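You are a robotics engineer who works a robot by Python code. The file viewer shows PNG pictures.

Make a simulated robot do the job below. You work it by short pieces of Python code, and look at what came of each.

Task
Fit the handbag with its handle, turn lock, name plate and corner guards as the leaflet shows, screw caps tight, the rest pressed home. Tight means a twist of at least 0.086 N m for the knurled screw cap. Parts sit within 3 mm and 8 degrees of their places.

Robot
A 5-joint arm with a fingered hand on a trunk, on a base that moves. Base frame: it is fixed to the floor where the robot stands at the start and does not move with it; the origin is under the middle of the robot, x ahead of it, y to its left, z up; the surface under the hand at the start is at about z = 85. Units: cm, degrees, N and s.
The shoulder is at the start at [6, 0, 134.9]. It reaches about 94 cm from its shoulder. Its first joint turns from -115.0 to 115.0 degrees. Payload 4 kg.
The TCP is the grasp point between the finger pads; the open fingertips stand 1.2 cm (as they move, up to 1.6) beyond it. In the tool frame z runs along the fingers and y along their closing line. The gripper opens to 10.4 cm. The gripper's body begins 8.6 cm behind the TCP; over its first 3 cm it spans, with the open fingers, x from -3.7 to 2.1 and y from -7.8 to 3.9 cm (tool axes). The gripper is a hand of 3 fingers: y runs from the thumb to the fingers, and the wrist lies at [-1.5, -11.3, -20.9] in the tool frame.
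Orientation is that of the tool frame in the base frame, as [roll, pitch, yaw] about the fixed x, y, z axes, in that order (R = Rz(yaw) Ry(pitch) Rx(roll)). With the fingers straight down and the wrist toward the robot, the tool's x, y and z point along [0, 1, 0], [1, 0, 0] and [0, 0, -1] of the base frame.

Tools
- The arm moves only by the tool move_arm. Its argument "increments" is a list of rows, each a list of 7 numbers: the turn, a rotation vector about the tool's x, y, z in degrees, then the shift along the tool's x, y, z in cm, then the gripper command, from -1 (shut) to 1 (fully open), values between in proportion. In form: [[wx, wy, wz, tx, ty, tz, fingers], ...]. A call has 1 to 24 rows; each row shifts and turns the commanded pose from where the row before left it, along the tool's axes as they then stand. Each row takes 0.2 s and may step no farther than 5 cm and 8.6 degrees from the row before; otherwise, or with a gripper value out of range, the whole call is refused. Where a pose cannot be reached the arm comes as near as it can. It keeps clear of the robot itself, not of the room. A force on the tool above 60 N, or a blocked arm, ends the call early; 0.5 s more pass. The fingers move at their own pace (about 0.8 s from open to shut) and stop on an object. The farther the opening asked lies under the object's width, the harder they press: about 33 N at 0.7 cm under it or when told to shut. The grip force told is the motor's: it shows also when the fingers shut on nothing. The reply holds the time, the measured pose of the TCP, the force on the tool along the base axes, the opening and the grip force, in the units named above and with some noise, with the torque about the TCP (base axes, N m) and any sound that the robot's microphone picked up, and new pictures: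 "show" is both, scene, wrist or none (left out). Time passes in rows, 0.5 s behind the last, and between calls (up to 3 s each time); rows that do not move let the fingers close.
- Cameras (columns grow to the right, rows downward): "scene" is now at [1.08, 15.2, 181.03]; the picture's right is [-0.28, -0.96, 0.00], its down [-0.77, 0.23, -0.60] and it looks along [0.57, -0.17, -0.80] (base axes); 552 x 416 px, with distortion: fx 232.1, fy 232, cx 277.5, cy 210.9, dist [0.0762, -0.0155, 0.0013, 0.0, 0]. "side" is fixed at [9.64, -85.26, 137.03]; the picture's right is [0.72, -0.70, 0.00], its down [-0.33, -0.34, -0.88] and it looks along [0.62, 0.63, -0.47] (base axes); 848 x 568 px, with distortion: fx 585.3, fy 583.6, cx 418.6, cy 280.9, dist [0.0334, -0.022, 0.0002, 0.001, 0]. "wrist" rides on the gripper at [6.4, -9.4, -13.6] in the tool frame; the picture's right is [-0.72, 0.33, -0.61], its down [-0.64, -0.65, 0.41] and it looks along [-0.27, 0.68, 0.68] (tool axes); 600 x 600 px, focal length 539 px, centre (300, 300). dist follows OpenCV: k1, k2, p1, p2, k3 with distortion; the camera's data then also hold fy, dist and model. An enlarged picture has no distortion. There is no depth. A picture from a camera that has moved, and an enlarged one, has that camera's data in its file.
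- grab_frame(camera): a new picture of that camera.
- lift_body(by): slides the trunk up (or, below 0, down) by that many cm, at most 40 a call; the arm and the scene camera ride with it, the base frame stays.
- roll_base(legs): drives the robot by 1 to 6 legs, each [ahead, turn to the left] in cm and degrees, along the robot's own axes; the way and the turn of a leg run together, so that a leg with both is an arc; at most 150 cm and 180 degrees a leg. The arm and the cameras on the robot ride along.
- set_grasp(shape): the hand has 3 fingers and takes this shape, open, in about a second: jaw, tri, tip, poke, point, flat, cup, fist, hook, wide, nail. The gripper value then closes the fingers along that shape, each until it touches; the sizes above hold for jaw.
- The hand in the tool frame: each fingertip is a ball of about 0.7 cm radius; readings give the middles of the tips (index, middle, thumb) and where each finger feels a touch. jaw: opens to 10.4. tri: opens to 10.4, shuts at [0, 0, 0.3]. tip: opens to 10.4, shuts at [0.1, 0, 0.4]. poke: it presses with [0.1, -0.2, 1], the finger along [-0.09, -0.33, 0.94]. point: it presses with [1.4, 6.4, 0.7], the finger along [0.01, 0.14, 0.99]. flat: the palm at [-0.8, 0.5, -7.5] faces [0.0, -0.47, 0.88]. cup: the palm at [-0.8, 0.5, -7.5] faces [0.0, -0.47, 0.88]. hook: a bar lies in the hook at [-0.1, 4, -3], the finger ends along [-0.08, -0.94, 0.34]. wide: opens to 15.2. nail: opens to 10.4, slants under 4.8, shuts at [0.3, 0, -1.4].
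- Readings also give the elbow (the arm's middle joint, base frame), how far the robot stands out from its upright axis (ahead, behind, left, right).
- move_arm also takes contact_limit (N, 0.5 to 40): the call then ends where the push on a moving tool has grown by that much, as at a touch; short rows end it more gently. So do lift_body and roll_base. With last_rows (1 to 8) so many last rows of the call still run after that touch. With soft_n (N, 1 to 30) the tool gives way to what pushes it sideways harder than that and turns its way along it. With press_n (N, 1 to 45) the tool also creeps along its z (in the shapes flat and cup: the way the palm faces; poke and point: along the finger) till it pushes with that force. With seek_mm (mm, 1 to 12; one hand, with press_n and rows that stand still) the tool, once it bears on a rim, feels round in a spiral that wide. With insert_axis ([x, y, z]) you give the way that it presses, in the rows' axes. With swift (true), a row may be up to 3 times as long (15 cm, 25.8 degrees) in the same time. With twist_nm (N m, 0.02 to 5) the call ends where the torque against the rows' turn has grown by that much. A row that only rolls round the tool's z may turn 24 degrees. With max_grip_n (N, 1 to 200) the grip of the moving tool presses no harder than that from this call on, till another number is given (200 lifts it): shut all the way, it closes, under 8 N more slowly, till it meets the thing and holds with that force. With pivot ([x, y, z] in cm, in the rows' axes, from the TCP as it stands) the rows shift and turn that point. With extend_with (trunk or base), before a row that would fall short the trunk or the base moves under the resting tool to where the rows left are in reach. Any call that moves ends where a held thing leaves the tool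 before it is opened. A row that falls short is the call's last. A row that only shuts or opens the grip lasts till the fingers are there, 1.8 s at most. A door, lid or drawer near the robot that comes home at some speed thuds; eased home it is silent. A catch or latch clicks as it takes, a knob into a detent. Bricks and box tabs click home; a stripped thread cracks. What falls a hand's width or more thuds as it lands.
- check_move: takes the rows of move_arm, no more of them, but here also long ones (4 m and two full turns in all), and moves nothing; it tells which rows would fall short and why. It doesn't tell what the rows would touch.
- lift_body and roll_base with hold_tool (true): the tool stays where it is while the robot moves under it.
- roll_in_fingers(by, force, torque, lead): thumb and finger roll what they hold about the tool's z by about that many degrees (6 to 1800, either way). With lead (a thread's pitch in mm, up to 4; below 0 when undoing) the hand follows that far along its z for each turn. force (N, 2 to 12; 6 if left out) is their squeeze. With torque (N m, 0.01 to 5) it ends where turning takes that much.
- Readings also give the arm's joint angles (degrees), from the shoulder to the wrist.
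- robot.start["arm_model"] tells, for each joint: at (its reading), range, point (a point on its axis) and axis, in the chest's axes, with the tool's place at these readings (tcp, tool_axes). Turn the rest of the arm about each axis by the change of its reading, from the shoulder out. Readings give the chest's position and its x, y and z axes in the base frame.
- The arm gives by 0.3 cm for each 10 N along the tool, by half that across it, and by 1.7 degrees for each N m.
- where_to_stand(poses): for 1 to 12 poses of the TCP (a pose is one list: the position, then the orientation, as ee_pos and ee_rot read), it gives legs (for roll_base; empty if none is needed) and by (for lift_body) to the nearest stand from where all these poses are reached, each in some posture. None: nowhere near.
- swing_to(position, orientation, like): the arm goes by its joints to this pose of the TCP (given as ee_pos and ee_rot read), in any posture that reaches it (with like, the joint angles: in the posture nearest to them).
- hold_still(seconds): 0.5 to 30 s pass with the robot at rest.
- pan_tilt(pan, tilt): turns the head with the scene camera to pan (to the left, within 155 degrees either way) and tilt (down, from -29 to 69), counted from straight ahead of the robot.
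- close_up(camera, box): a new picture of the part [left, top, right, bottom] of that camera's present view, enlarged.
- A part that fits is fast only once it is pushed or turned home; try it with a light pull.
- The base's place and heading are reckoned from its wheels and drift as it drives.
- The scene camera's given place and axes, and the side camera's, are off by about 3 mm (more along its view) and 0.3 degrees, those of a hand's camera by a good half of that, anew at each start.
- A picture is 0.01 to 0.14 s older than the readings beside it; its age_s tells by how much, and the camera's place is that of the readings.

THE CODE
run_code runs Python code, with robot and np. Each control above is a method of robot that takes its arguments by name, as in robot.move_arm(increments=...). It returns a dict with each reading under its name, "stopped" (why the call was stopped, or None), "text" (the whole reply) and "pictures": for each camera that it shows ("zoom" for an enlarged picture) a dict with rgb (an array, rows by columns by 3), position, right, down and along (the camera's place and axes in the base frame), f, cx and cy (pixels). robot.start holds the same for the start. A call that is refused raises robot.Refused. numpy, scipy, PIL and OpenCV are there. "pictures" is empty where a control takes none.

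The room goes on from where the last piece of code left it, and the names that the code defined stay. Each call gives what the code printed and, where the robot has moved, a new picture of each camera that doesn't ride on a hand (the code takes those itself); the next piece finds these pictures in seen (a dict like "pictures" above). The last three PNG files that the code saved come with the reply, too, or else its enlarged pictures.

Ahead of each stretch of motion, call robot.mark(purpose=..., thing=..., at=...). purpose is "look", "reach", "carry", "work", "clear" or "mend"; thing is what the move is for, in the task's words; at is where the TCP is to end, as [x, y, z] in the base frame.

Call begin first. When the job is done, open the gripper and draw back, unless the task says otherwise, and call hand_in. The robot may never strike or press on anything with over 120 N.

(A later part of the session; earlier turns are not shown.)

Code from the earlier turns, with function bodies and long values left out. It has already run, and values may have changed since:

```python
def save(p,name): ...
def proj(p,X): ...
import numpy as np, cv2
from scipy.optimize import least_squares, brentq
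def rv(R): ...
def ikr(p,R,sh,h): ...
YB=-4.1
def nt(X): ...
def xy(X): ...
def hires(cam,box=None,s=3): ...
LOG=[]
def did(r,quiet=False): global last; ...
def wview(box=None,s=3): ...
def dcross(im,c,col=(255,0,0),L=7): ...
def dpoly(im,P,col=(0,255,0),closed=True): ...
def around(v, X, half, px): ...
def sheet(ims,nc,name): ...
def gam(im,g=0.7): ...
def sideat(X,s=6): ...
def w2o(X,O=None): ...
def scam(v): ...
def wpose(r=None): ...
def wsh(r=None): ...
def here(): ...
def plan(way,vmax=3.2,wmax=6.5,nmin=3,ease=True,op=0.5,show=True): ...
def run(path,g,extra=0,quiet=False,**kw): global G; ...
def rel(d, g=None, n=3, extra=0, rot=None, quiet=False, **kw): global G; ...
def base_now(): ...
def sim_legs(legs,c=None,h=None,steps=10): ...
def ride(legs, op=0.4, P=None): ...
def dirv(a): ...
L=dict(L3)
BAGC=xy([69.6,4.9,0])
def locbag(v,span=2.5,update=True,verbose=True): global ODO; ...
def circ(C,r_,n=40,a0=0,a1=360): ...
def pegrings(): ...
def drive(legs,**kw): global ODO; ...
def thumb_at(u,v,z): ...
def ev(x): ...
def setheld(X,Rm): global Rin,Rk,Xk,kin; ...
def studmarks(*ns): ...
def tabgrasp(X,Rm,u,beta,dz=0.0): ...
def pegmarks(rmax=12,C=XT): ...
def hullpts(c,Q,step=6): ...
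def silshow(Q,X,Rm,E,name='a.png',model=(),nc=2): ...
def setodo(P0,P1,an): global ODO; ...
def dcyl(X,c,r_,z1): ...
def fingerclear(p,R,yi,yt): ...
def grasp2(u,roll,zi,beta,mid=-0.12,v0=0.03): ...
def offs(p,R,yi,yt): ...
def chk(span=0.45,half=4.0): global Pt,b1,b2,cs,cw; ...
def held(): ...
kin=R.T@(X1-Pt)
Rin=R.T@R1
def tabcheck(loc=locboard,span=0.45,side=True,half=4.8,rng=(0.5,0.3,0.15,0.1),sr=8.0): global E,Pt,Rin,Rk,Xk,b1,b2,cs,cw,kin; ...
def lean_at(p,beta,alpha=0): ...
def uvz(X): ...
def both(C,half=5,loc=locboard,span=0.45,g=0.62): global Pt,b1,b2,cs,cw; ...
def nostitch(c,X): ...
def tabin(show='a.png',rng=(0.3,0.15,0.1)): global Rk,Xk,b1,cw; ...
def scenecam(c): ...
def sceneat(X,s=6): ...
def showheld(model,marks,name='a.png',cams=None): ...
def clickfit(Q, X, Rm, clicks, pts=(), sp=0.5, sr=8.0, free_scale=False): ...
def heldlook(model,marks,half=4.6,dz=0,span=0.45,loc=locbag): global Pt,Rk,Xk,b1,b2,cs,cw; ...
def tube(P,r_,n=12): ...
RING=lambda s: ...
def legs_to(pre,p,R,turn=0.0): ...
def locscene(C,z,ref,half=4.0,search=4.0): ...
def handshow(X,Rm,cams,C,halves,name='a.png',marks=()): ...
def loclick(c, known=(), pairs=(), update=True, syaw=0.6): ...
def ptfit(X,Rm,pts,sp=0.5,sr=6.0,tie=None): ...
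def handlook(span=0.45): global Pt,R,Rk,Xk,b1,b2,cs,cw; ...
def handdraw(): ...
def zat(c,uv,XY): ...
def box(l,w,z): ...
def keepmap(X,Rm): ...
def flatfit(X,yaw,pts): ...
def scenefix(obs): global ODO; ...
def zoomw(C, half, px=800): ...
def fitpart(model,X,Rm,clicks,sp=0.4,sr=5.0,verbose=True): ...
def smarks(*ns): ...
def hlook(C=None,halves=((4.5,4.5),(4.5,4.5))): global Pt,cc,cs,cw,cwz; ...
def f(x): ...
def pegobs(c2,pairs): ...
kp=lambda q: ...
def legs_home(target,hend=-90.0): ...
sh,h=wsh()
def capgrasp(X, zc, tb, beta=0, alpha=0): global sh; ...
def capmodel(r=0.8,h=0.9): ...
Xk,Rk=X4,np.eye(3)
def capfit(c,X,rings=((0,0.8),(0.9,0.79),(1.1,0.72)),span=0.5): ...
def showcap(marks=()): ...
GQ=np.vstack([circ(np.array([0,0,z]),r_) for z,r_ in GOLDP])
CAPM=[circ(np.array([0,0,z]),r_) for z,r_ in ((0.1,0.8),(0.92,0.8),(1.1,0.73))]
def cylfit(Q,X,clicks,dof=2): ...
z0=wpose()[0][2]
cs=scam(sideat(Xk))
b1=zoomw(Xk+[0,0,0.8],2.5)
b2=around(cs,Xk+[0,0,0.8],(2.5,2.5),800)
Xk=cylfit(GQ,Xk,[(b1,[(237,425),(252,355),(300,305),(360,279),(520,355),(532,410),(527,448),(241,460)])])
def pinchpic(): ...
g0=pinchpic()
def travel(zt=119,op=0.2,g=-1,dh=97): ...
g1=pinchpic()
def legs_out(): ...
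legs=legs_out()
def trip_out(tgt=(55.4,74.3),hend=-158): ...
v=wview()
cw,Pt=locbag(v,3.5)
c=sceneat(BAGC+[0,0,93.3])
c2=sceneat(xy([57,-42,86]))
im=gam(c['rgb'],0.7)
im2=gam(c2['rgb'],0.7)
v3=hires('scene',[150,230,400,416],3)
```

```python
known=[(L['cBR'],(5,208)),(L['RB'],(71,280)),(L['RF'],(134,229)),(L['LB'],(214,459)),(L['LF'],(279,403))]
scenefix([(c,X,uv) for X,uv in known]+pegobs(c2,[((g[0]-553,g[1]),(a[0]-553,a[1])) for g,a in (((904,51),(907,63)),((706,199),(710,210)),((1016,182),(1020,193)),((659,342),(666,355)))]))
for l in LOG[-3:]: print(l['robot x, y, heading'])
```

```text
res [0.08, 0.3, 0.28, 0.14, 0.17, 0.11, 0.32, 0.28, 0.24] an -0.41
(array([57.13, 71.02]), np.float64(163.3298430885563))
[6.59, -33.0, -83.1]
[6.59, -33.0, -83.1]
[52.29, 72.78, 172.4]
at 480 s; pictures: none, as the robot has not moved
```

```python
legs=[[11,0],[-10.2,38]];ride(legs,0.2);print([(c.round(1),round(h_,1)) for c,h_ in sim_legs(legs,steps=3)])
robot.mark(purpose='mend',thing='base (stand too near the table)',at=[round(float(x),1) for x in w2o(xy([78,21,118.8]))])
r=drive(legs);held()
v=wview();cw,Pt=locbag(v,2.5);print(nt(wpose()[0]),base_now())
im=gam(cw['rgb'],0.7)
for n_ in ('LB','LF','RB','RF','cBL','cBR','cFR'): dcross(im,proj(cw,L[n_]),(0,255,0),12)
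sheet([cv2.resize(im,(600,600),interpolation=cv2.INTER_AREA),pinchpic()],2,'a.png')
```

```text
legs [[11.0, 0.0], [-10.2, 38.0]] end base [56.6  74.58] 201.3 tcp [ 78.42  21.45 118.82] clear {'fore': 24.1, 'upper': 36.3, 'hand': 12.7, 'cam': 19.0, 'tip': 5.9, 'fing': 9.6}
[(array([57.1, 71. ]), np.float64(163.3)), (array([53.6, 72.1]), np.float64(163.3)), (array([50.1, 73.1]), np.float64(163.3)), (array([46.6, 74.2]), np.float64(163.3)), (array([49.9, 73.6]), np.float64(176.0)), (array([53.3, 73.7]), np.float64(188.7)), (array([56.6, 74.6]), np.float64(201.3))]
t 482.6 pos [81.28, 26.92, 118.91] rot [-179.7, 0.0, 35.9] F [-0.5, -0.5, -0.9] M [0.03, -0.04, -0.03] w 0.99 gf 3.0 stop None
  q [-95.4, 20.0, 0.0, 104.0, 0.0, 19.2, -0.2] base [51.49, 75.87, -149.8] chest [51.42, 76.0, 126.03] -149.66 tips [[0.2, 1.14, 0.46], [-0.76, -0.29, -5.48], [0.09, -1.33, 0.36]] {'touch': [[0.1, 0.75, 0.42], None, [0.17, -0.74, 0.26]], 'stops so far': 3}
  base [56.45 74.35] -158.06260459205686 tcp [ 78.8   21.41 118.94]
touch [[0.1, 0.75, 0.42], None, [0.17, -0.74, 0.26]] tips [[0.2, 1.14, 0.46], [-0.76, -0.29, -5.48], [0.09, -1.33, 0.36]] w 0.99
locbag n 169 of 254 rms 0.012 shift [-0.8  -0.35  0.06] rot [ 0.09 -0.11 -0.33]
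[ 78.    21.06 118.94] (array([55.95, 74.13]), np.float64(-158.39350344466047))
at 483 s; pictures: scene, side, a.png
```

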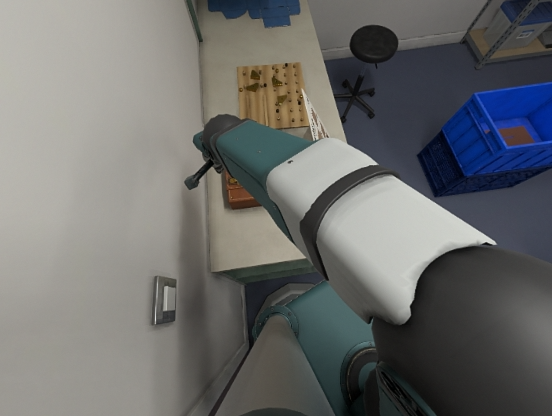

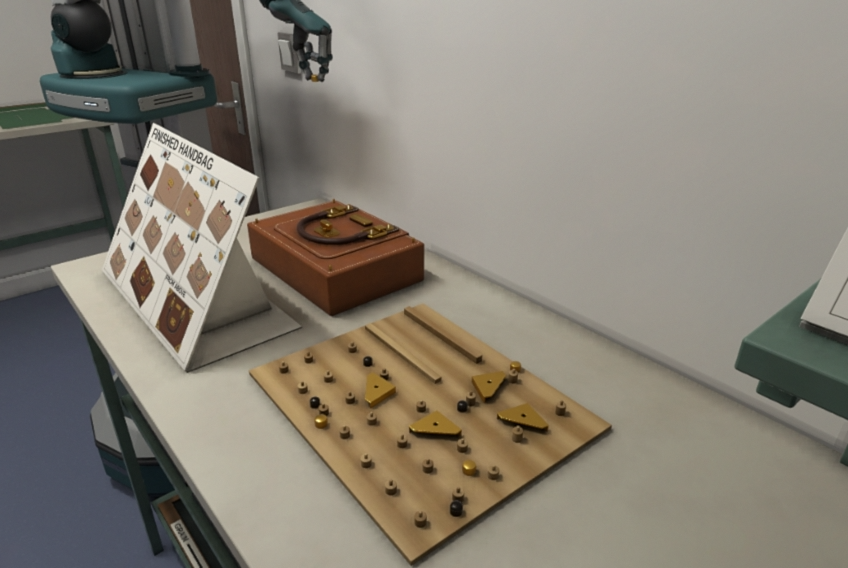

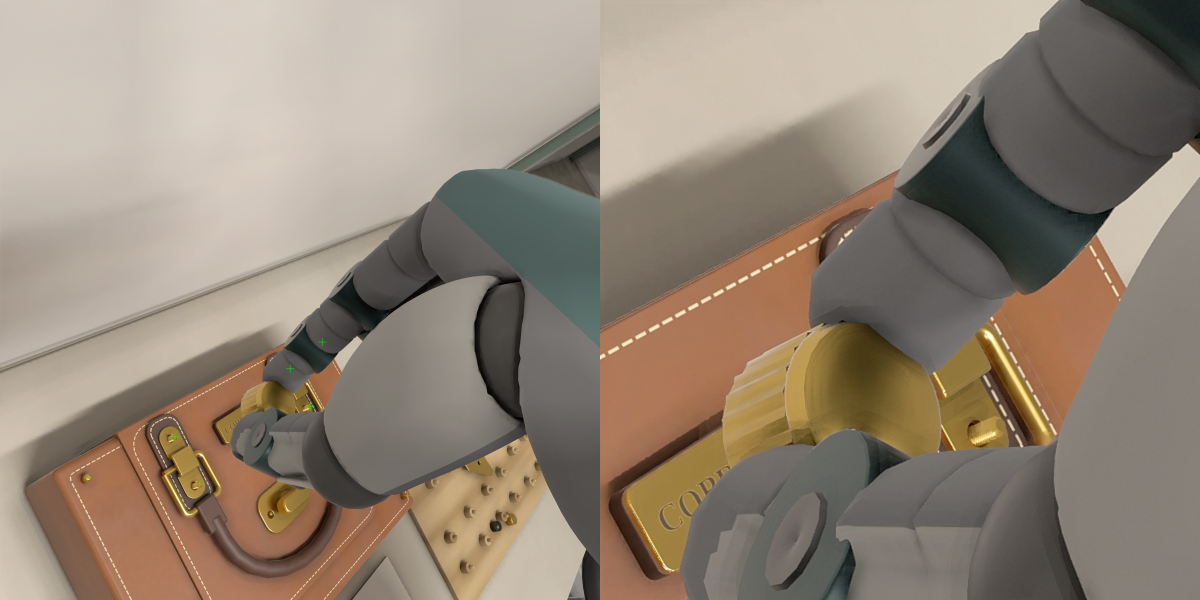

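```python
def capto(Xt,beta=0,via=None,vmax=3.0,**kw):
    global sh
    sh=wsh()[0];p=Xt.copy()
    for i in range(3): R,th,ro,y=lean_at(p,beta);p=Xt-R@kin
    p=p-(Pt-wpose()[0]);print('closing',round(y-YB,1),'D',ikr(p,R,*wsh())['D'].round(1))
    return run(plan(([(p+via,th,ro)] if via is not None else [])+[(p,th,ro)],vmax=vmax,op=0.2),-1,extra=1,**kw)
def caplook(name,half=2.6,span=0.6,dz=0.3):
    global cw,cs,Pt,Xk,Rk,b1,b2
    v=wview();cw,Pt=locbag(v,span);R=wpose()[1];Xk=Pt+R@kin;Rk=R@Rin;cs=scam(sideat(Xk));print('cap at',nt(Xk),'stud',nt(L[name]),'tilt',nt(Rk[:,2]).round(2))
    b1=zoomw(Xk+[0,0,dz],half);b2=around(cs,Xk+[0,0,dz],(half,half),800)
    ims=[]
    for c in (b1,b2):
        im=gam(c['rgb'],0.62)
        for m in CAPM: dpoly(im,proj(c,m@Rk.T+Xk))
        for m in studmarks(name): dpoly(im,proj(c,m),(0,255,255))
        ims.append(im)
    sheet(ims,2,'a.png')
robot.mark(purpose='carry',thing='first screw cap',at=[round(float(x),1) for x in w2o(np.r_[L['LB'][:2],95.6])])
r=capto(np.r_[L['LB'][:2],95.7],via=xy([0,1.5,5]));held();caplook('LB',span=0.8,dz=0)
```

```text
closing -66.7 D 55.5
rows 10 clear {'fore': 18.5, 'upper': 28.4, 'hand': 19.6, 'cam': 26.4, 'tip': 27.0, 'fing': 25.4} qmin [-95.  21.  87.   3.  -0.  49.] qmax [-91.7  53.4 103.4  18.5   0.   55.5]
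t 484.9 pos [82.67, 17.91, 96.87] rot [-179.9, 0.0, 32.1] F [-0.1, 0.0, -0.6] M [-0.02, 0.0, 0.01] w 0.97 gf 2.7 stop None
  q [-91.7, 53.5, 0.0, 87.3, 0.0, 2.4, 0.0] base [51.48, 75.86, -149.7] chest [51.41, 76.16, 126.03] -149.61 tips [[0.2, 1.14, 0.46], [-0.76, -0.29, -5.48], [0.09, -1.33, 0.36]] {'touch': [[0.01, 0.84, 0.39], None, [0.2, -0.72, 0.33]], "joints allow a turn about the tool's z of": [0.0, 0.0], 'stops so far': 3}
  nt [77.99 11.98 97.01] err [-0.01  0.27 -0.12] rot err [0.15 0.05 0.01]
touch [[0.01, 0.84, 0.39], None, [0.2, -0.72, 0.33]] tips [[0.2, 1.14, 0.46], [-0.76, -0.29, -5.48], [0.09, -1.33, 0.36]] w 0.97
locbag n 84 of 148 rms 0.012 shift [-0.11 -0.12  0.07] rot [ 0.06 -0.06 -0.14]
cap at [77.87 11.84 95.59] stud [77.99 11.68 94.7 ] tilt [-0.  0.  1.]
at 485 s; pictures: scene, side, a.png
```

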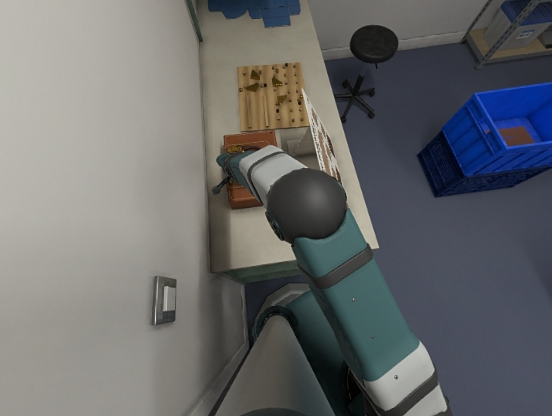

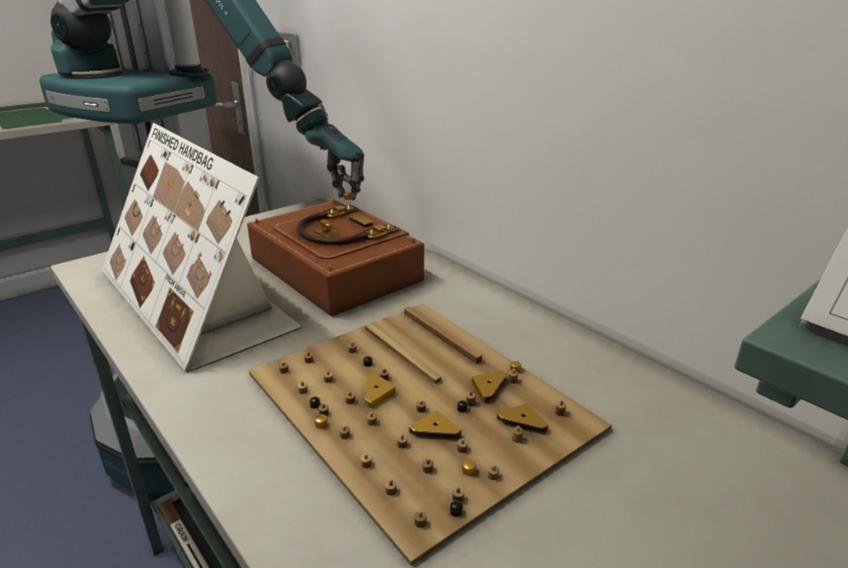

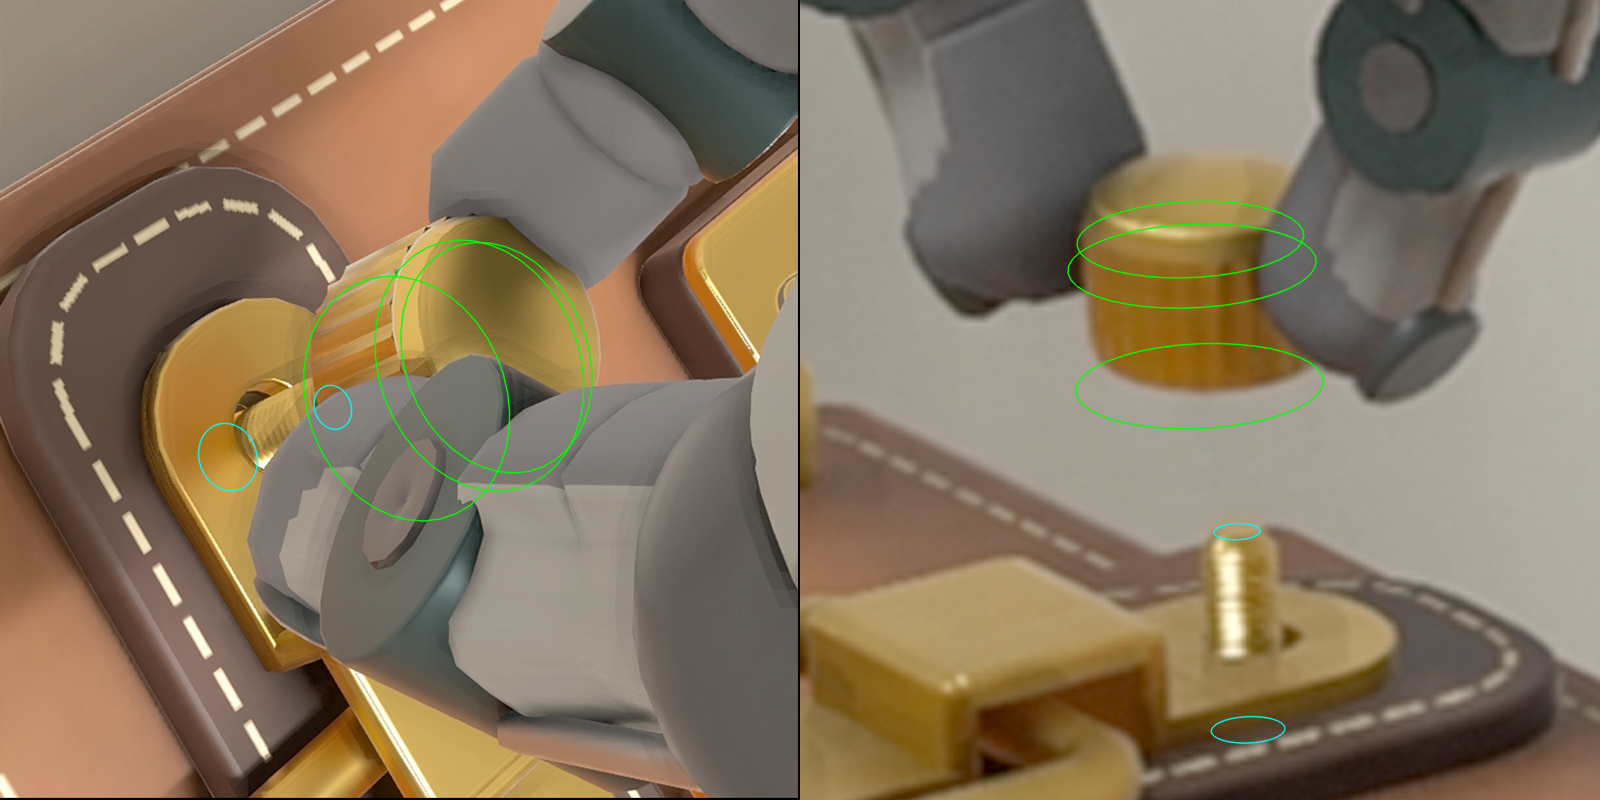

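```python
X_,R_=clickfit(GQ,Xk,np.eye(3),[(b1,[(312,370),(322,305),(380,250),(440,219),(590,300),(600,350),(595,385)]),(b2,[(282,230),(287,330),(320,376),(390,390),(460,386),(330,168),(390,153),(460,160),(295,190)])],sr=4.0)
setheld(X_,R_);print(kin,nt(R_[:,2]))
ims=[]
for c in (b1,b2):
    im=gam(c['rgb'],0.62)
    for m in CAPM: dpoly(im,proj(c,m@Rk.T+Xk))
    dpoly(im,hullpts(c,GQ@Rk.T+Xk)[2],(255,0,0));ims.append(im)
sheet(ims,2,'a.png')
```

```text
clickfit rms 0.014 scale 1.0 -> at [78.01 11.87 95.86] euler [-0.88 -0.04  4.39]
[0.12 0.04 1.21] [-0.    0.02  1.  ]
at 485 s; pictures: a.png
```

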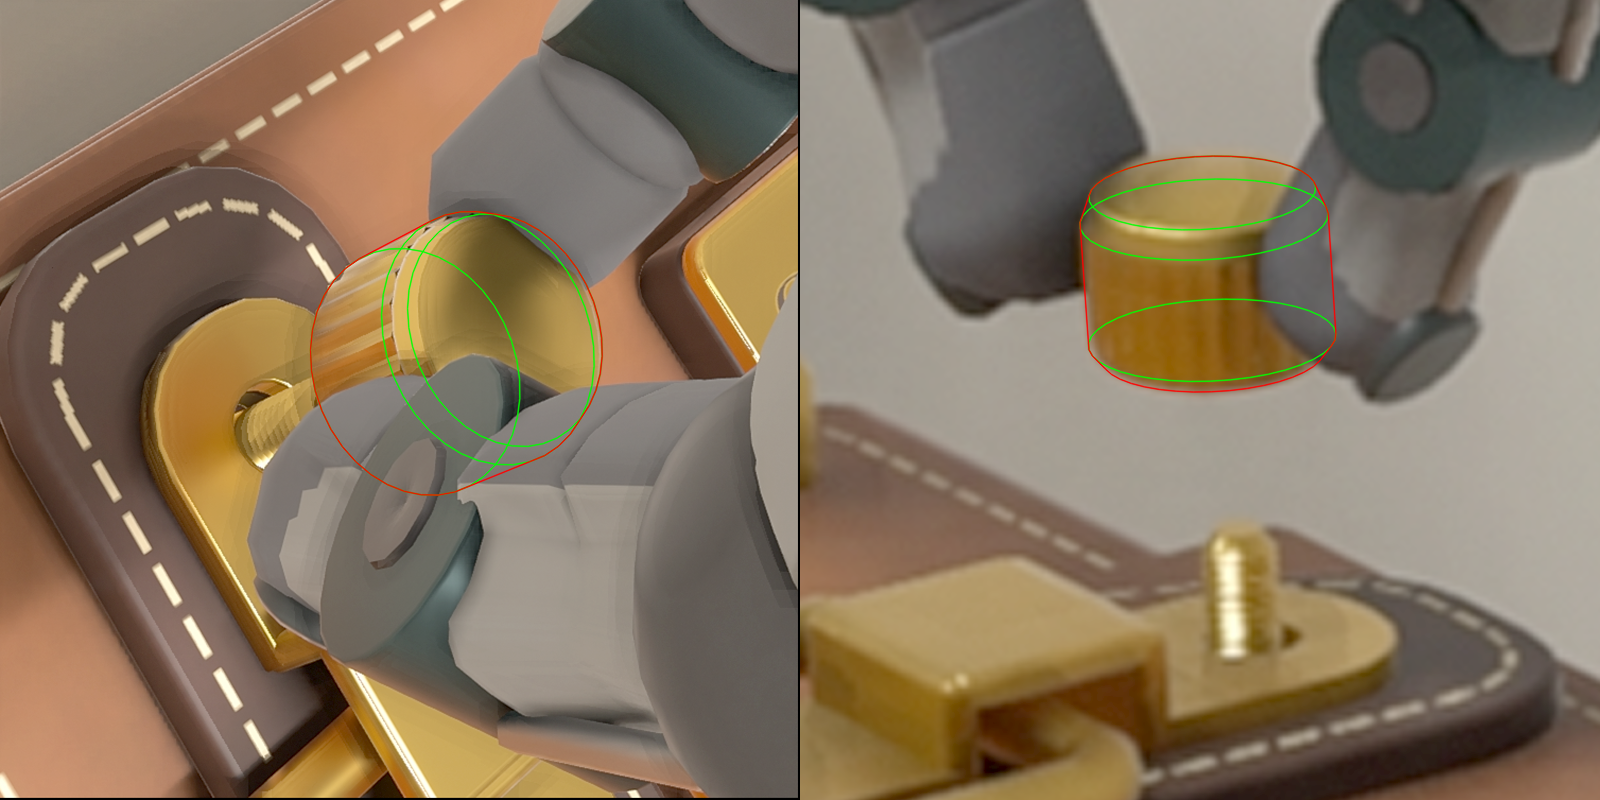

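```python
STUD={'LB':xy([78.01,11.67,94.71]),'LF':xy([74.02,11.695,94.71]),'RB':xy([77.98,-1.95,94.71]),'RF':xy([74.0,-1.9,94.71])}
d=nt(STUD['LB']-Xk)
r=rel([d[0],d[1],d[2]+0.2],n=4,extra=1,contact_limit=1.5,quiet=True);caplook('LB',span=0.45,dz=0)
```

```text
nt [77.89 11.56 96.12] stop None
locbag n 66 of 140 rms 0.013 shift [ 0.08 -0.02 -0.01] rot [ 0.06 -0.06  0.08]
cap at [78.1  11.55 94.89] stud [77.99 11.68 94.7 ] tilt [-0.    0.02  1.  ]
at 486 s; pictures: scene, side, a.png
```

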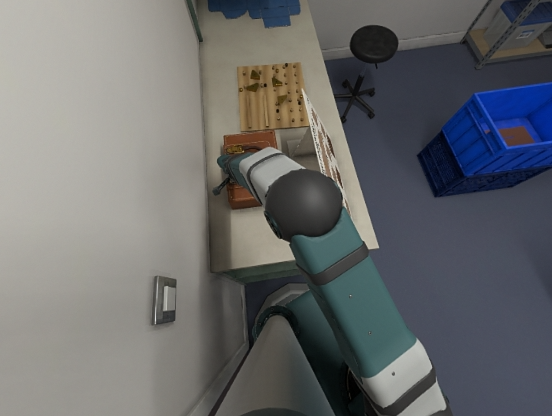

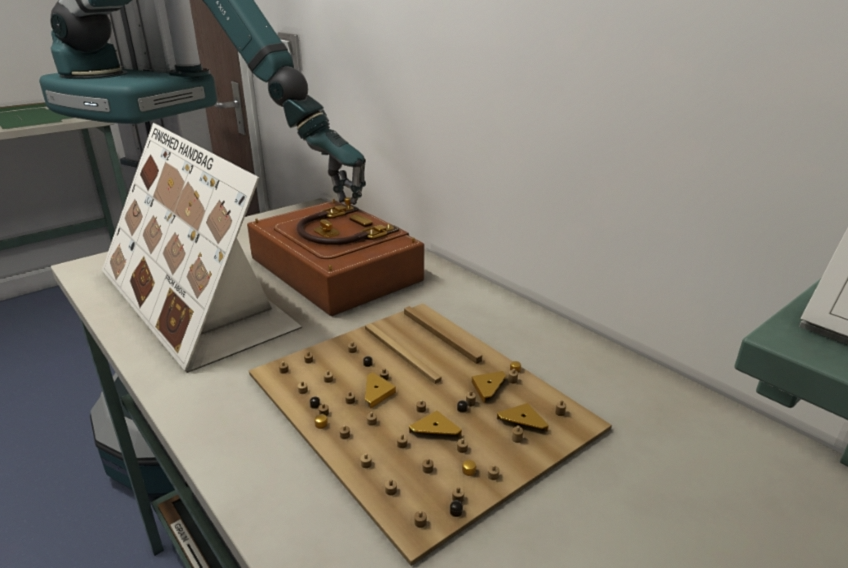

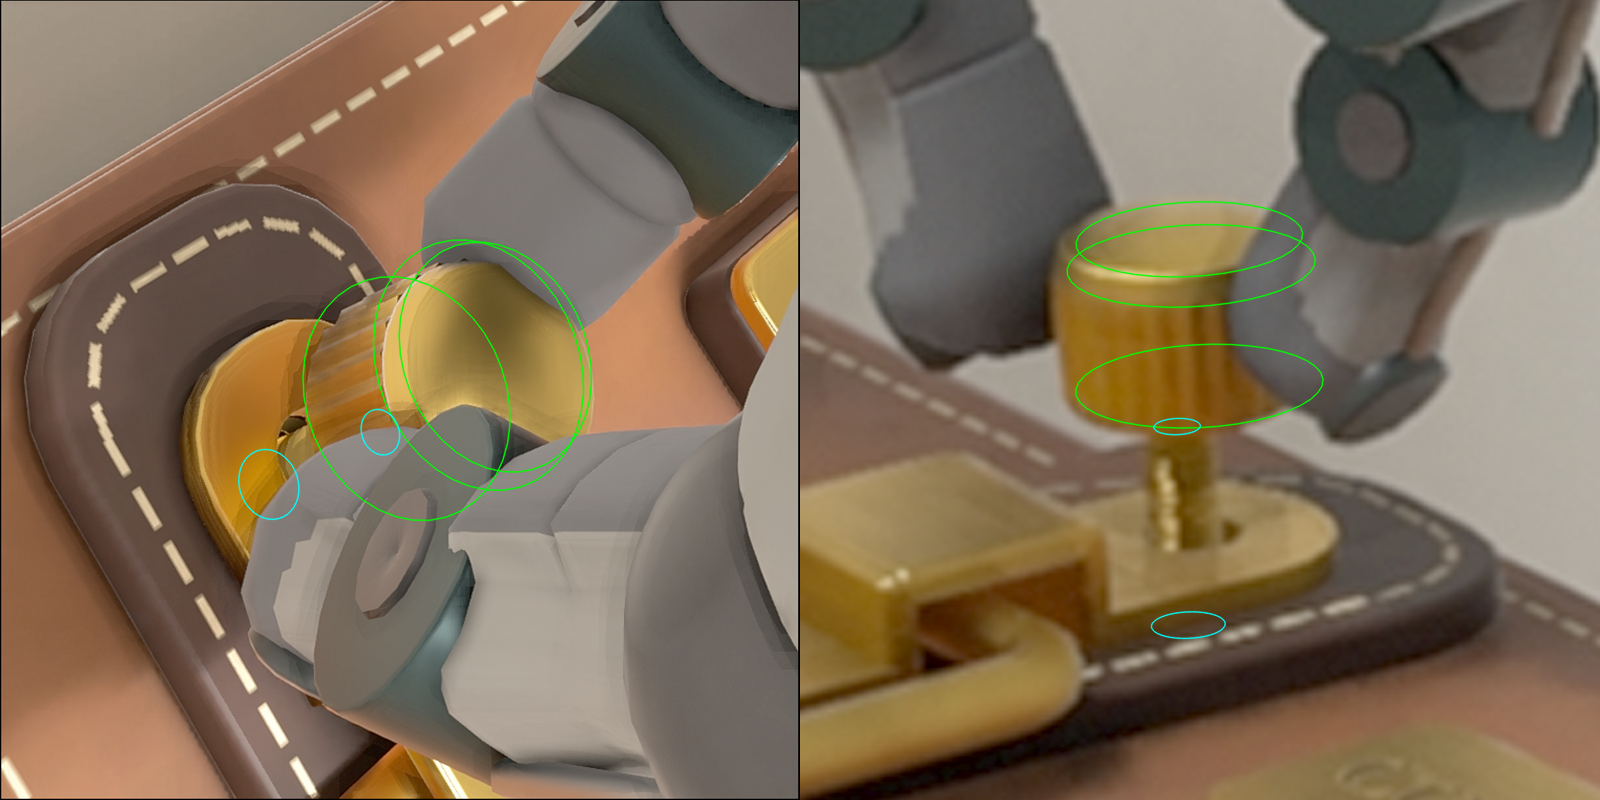

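```python
r=rel([-0.02,0,-1.0],n=7,contact_limit=1.5);held();caplook('LB',span=0.45,dz=0.3)
```

```text
t 487.8 pos [82.73, 17.77, 95.8] rot [-180.0, 0.0, 32.1] F [0.4, 1.3, 0.7] M [0.02, 0.05, 0.01] w 1.13 gf 3.0 stop stopped in row 4: the force on the tool changed by as much as was asked; the commanded pose now lies on the row's line, as far along as the tool got
  q [-91.6, 55.5, 0.0, 85.9, 0.0, 1.7, 0.0] base [51.48, 75.86, -149.7] chest [51.4, 76.19, 126.03] -149.61 tips [[0.1, 1.23, 0.42], [-0.76, -0.29, -5.48], [0.08, -1.45, 0.28]] {'touch': [[0.05, 0.7, 0.31], None, [0.15, -0.82, 0.31]], "joints allow a turn about the tool's z of": [0.0, 0.0], 'stops so far': 3, 'stopped in row 4': "the force on the tool changed by as much as was asked; the commanded pose now lies on the row's line, as far along as the tool got"}
  nt [78.   11.59 95.83] stop stopped in row 4: the force on the tool changed by as much as was aske
touch [[0.05, 0.7, 0.31], None, [0.15, -0.82, 0.31]] tips [[0.1, 1.23, 0.42], [-0.76, -0.29, -5.48], [0.08, -1.45, 0.28]] w 1.13
locbag n 60 of 124 rms 0.012 shift [-0.03 -0.04  0.  ] rot [ 0.04 -0.06 -0.01]
cap at [78.09 11.56 94.62] stud [77.99 11.68 94.7 ] tilt [-0.    0.02  1.  ]
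at 488 s; pictures: scene, side, a.png
```

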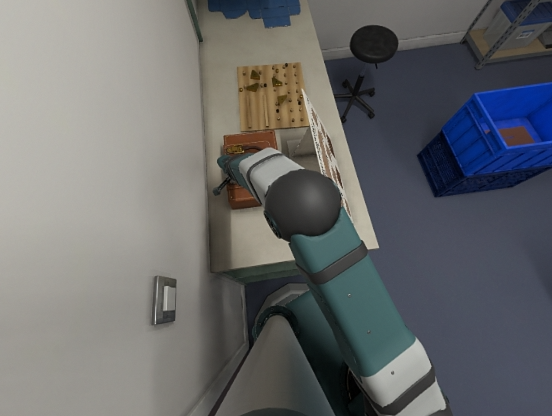

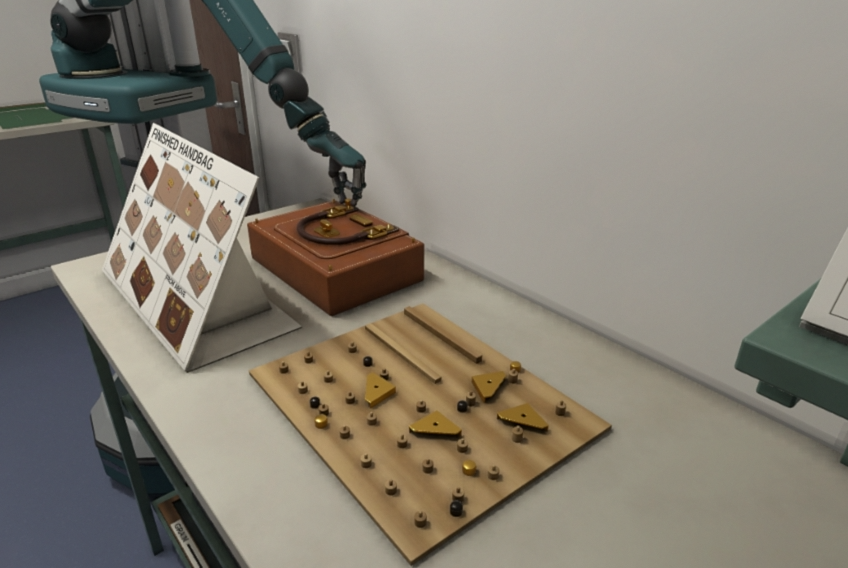

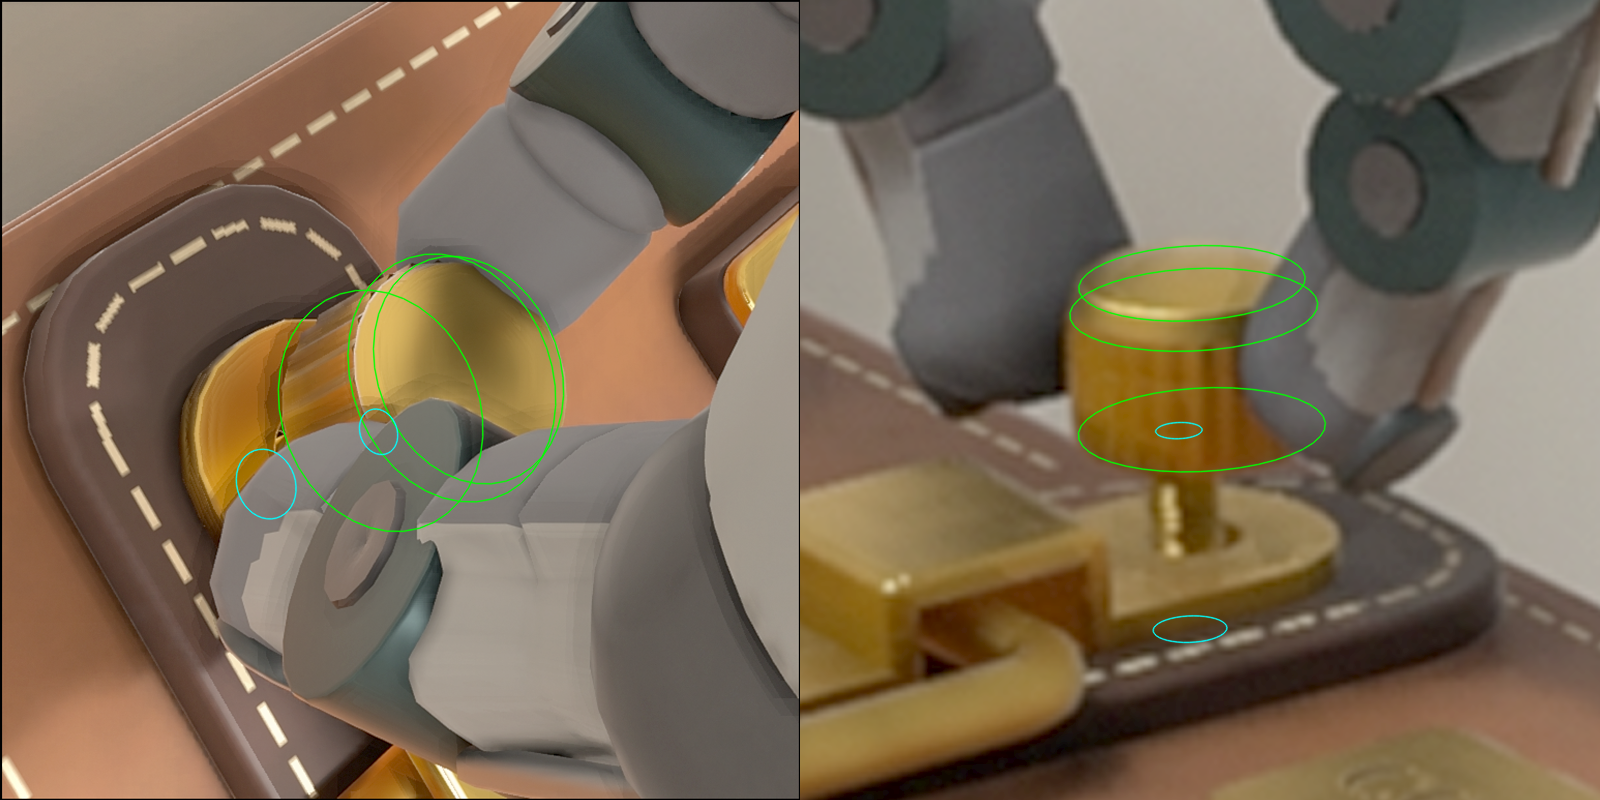

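```python
r=rel([-0.07,0.08,0],n=1,extra=1,quiet=True)
r=rel([0,0,-0.6],n=6,contact_limit=2.0);held();caplook('LB',span=0.45,dz=0.3)
```

```text
nt [77.93 11.55 95.74] stop None
t 490.2 pos [82.75, 17.66, 95.2] rot [-180.0, 0.0, 32.1] F [0.6, 0.6, 0.7] M [0.01, 0.02, -0.05] w 1.13 gf 2.8 stop stopped in row 6: the force on the tool changed by as much as was asked; the commanded pose now lies on the row's line, as far along as the tool got
  q [-91.6, 55.9, 0.0, 86.0, 0.0, 1.1, -0.1] base [51.48, 75.86, -149.7] chest [51.42, 76.19, 126.03] -149.6 tips [[0.1, 1.23, 0.42], [-0.76, -0.29, -5.48], [0.08, -1.45, 0.28]] {'touch': [[0.0, 0.79, 0.26], None, [0.06, -0.77, 0.24]], "joints allow a turn about the tool's z of": [0.0, 0.0], 'stops so far': 3, 'stopped in row 6': "the force on the tool changed by as much as was asked; the commanded pose now lies on the row's line, as far along as the tool got"}
  nt [77.97 11.53 95.33] stop stopped in row 6: the force on the tool changed by as much as was aske
touch [[0.0, 0.79, 0.26], None, [0.06, -0.77, 0.24]] tips [[0.1, 1.23, 0.42], [-0.76, -0.29, -5.48], [0.08, -1.45, 0.28]] w 1.13
locbag n 58 of 122 rms 0.012 shift [-0.05  0.08 -0.02] rot [ 0.05 -0.07 -0.05]
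cap at [78.05 11.62 94.09] stud [77.99 11.68 94.7 ] tilt [-0.    0.02  1.  ]
at 490 s; pictures: scene, side, a.png
```

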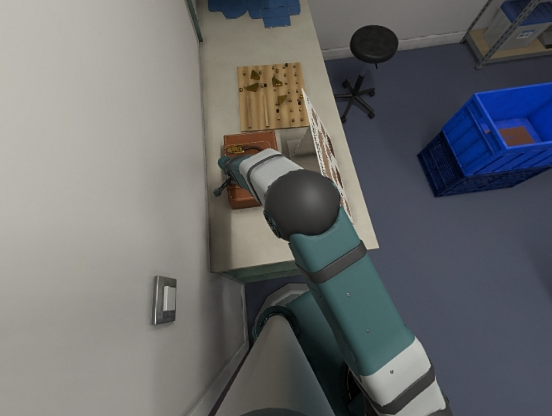

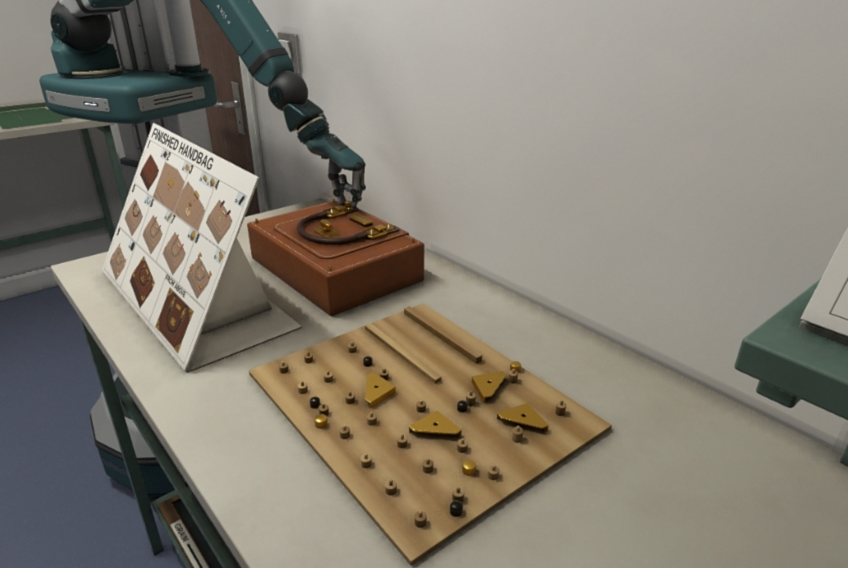

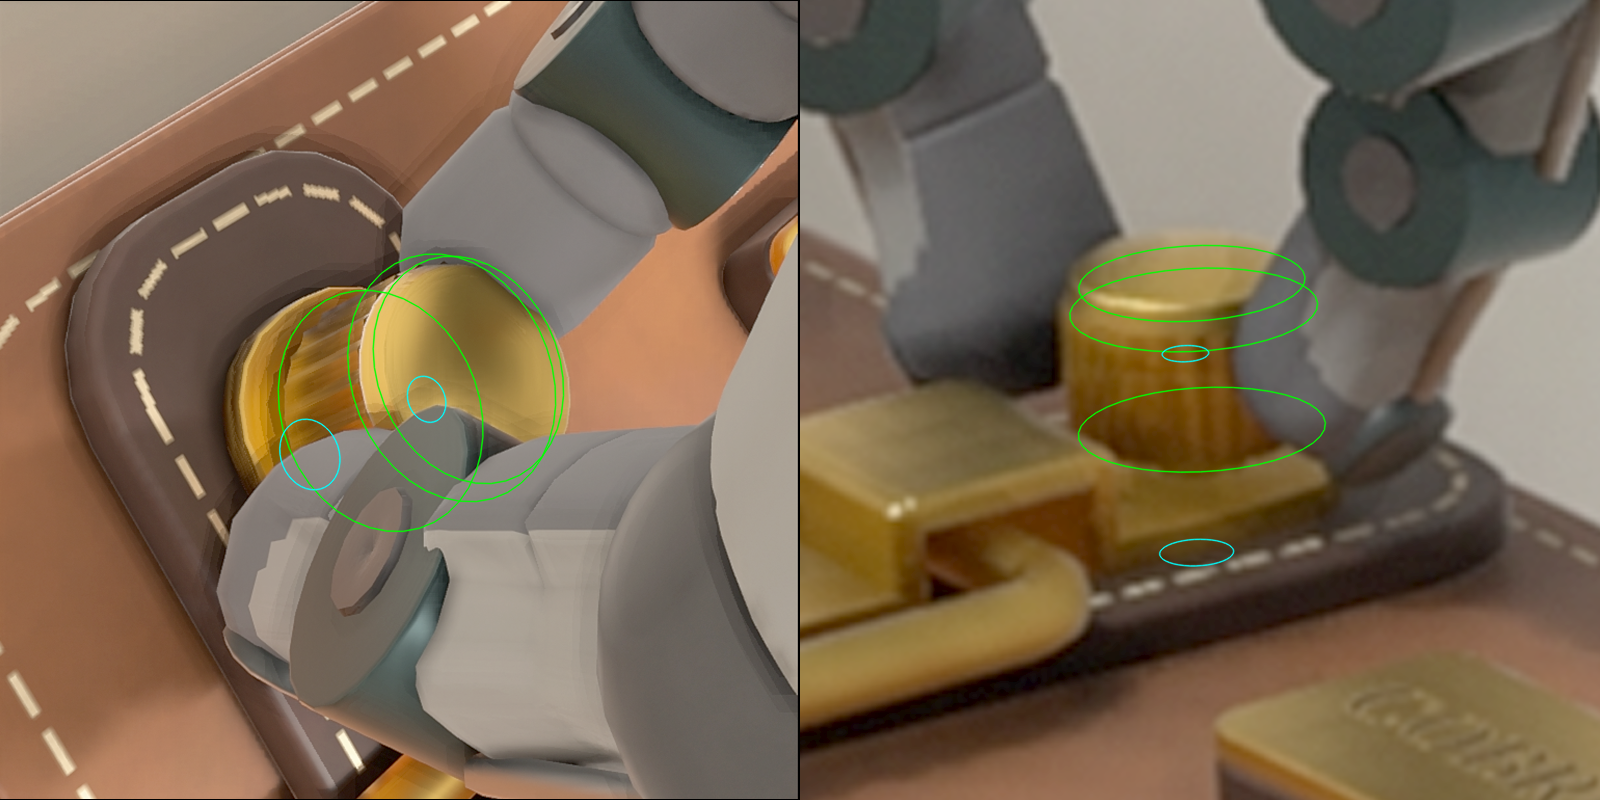

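```python
robot.mark(purpose='work',thing='first screw cap (screw tight)',at=[round(float(x),1) for x in w2o(wpose()[0])])
r=did(robot.roll_in_fingers(by=1080,force=11,torque=0.12,lead=0.6));print(r['text'])
caplook('LB',span=0.45,dz=0.3)
```

```text
t 522.5 pos [83.22, 18.02, 95.11] rot [179.9, 1.9, 35.4] F [-0.5, -0.4, 0.5] M [0.01, -0.01, -0.01] w 3.46 gf 0.0 stop it turns too hard, or the strokes slip, at about 0.02 N m
  q [-92.4, 56.1, 0.0, 85.8, 0.0, 1.0, -3.2] base [51.48, 75.86, -149.7] chest [51.41, 76.17, 126.03] -149.61 tips [[-0.07, 2.3, 0.26], [-0.84, -0.46, -4.84], [-0.13, -2.41, 0.4]] {'stops so far': 3, 'fingers rolled': 83.0, 'strokes': 2}
time_s: 522.5
ee_pos: [83.22, 18.02, 95.11]
ee_rot: [179.9, 1.9, 35.4]
force: [-0.5, -0.4, 0.5]
moment: [0.01, -0.01, -0.01]
gripper_width: 3.46
grasp_force: 0.0
shape: tip
fingertips: [[-0.07, 2.3, 0.26], [-0.84, -0.46, -4.84], [-0.13, -2.41, 0.4]]
joint angles: [-92.4, 56.1, 0.0, 85.8, 0.0, 1.0, -3.2]
elbow: [62.53, 47.72, 141.85]
trunk travel left (down, up): [-77.3, 21.7]
robot x, y, heading: [51.48, 75.86, -149.7]
stands out: [28.6, 28.6, 71.1, 32.6]
chest position: [51.41, 76.17, 126.03]
chest axes: [[-0.8626, -0.5059, 0.0], [0.5059, -0.8626, -0.0003], [0.0002, -0.0003, 1.0]]
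head pan, tilt: [60.0, 68.8]
stops so far: 3
fingers rolled: 83.0
strokes: 2
stopped: it turns too hard, or the strokes slip, at about 0.02 N m
locbag n 26 of 89 rms 0.031 shift [ 0.4  -0.26  0.03] rot [-0.01 -0.01  0.11]
cap at [79.   11.62 94.03] stud [77.99 11.68 94.7 ] tilt [0.03 0.03 1.  ]
at 523 s; pictures: scene, side, a.png
```

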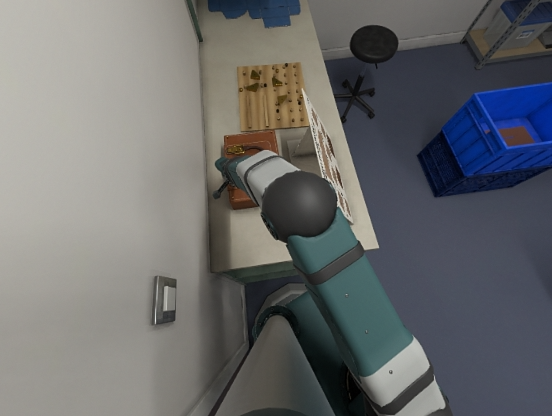

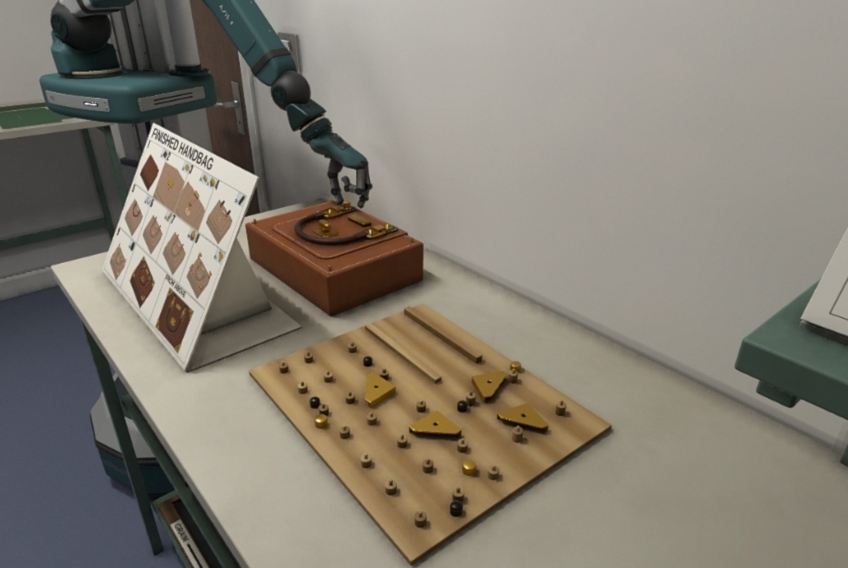

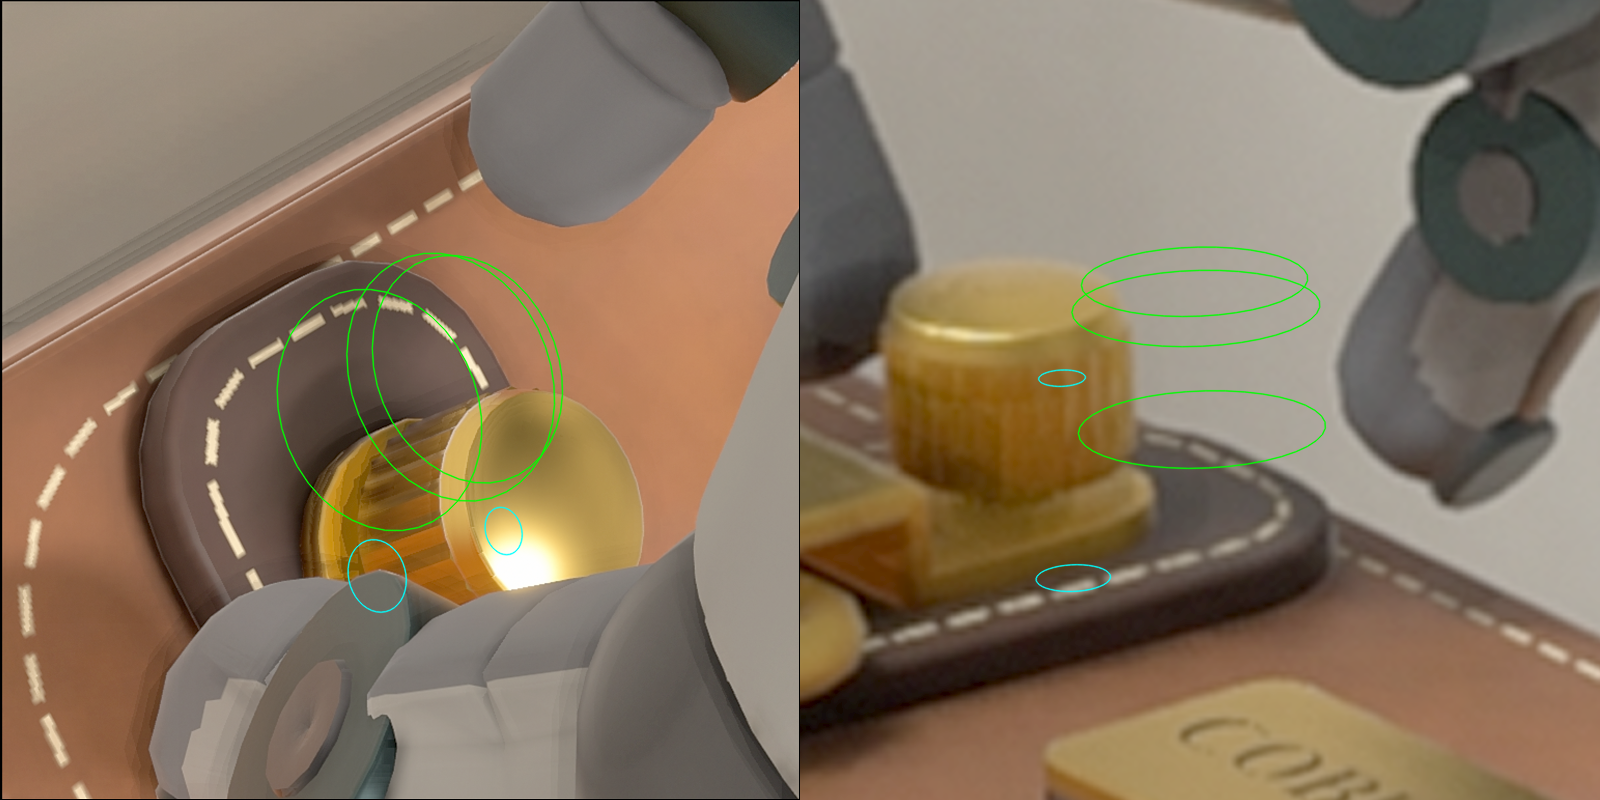

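```python
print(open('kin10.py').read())
cs=scam(hires('side',[235,185,440,320],6));im=gam(cs['rgb'],0.65)
for n_ in ('LB','LF','RB','RF','cBL','cBR','cFR','bagFRbot','bagFRtop'): dcross(im,proj(cs,L[n_]),(0,255,0),8)
save(im,'a.png');print(im.shape)
```

```text
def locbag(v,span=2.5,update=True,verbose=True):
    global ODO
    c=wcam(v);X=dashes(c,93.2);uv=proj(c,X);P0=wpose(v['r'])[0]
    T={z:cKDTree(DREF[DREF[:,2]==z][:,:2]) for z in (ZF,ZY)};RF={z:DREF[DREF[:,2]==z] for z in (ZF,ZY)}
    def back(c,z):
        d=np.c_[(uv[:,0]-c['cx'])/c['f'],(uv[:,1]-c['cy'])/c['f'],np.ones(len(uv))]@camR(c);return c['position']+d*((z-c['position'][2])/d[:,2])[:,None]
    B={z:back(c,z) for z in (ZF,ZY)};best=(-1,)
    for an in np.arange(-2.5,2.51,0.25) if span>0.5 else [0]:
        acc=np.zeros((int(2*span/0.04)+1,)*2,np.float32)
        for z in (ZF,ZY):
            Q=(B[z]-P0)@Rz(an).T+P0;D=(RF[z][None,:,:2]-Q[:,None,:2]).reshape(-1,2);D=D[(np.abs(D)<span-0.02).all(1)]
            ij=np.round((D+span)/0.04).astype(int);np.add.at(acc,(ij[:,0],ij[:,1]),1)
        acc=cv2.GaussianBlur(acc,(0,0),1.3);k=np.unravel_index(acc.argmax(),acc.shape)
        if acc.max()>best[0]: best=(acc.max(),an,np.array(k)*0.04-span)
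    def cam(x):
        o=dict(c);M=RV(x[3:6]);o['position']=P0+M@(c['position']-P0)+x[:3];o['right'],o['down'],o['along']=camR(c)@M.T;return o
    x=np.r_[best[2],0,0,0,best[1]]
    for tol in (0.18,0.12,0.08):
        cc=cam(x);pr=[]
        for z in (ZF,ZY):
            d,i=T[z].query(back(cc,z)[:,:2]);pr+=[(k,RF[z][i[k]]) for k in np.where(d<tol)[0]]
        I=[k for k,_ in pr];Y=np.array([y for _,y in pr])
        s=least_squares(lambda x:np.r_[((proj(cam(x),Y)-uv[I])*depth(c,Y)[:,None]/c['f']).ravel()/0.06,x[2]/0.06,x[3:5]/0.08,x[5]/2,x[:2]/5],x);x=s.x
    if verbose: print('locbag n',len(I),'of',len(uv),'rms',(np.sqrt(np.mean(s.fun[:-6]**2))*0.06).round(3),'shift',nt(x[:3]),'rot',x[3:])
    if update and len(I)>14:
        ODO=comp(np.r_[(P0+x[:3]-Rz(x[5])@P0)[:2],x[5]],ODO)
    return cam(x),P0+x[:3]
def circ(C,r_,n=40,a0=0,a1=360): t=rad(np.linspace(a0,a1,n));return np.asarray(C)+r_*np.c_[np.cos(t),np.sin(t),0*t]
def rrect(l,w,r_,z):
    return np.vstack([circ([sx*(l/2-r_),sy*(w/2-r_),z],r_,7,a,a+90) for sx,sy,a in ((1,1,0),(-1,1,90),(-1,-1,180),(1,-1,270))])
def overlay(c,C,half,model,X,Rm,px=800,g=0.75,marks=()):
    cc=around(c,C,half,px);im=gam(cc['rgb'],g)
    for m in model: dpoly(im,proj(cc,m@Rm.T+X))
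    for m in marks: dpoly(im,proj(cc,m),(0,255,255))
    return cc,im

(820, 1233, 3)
at 523 s; pictures: a.png
```

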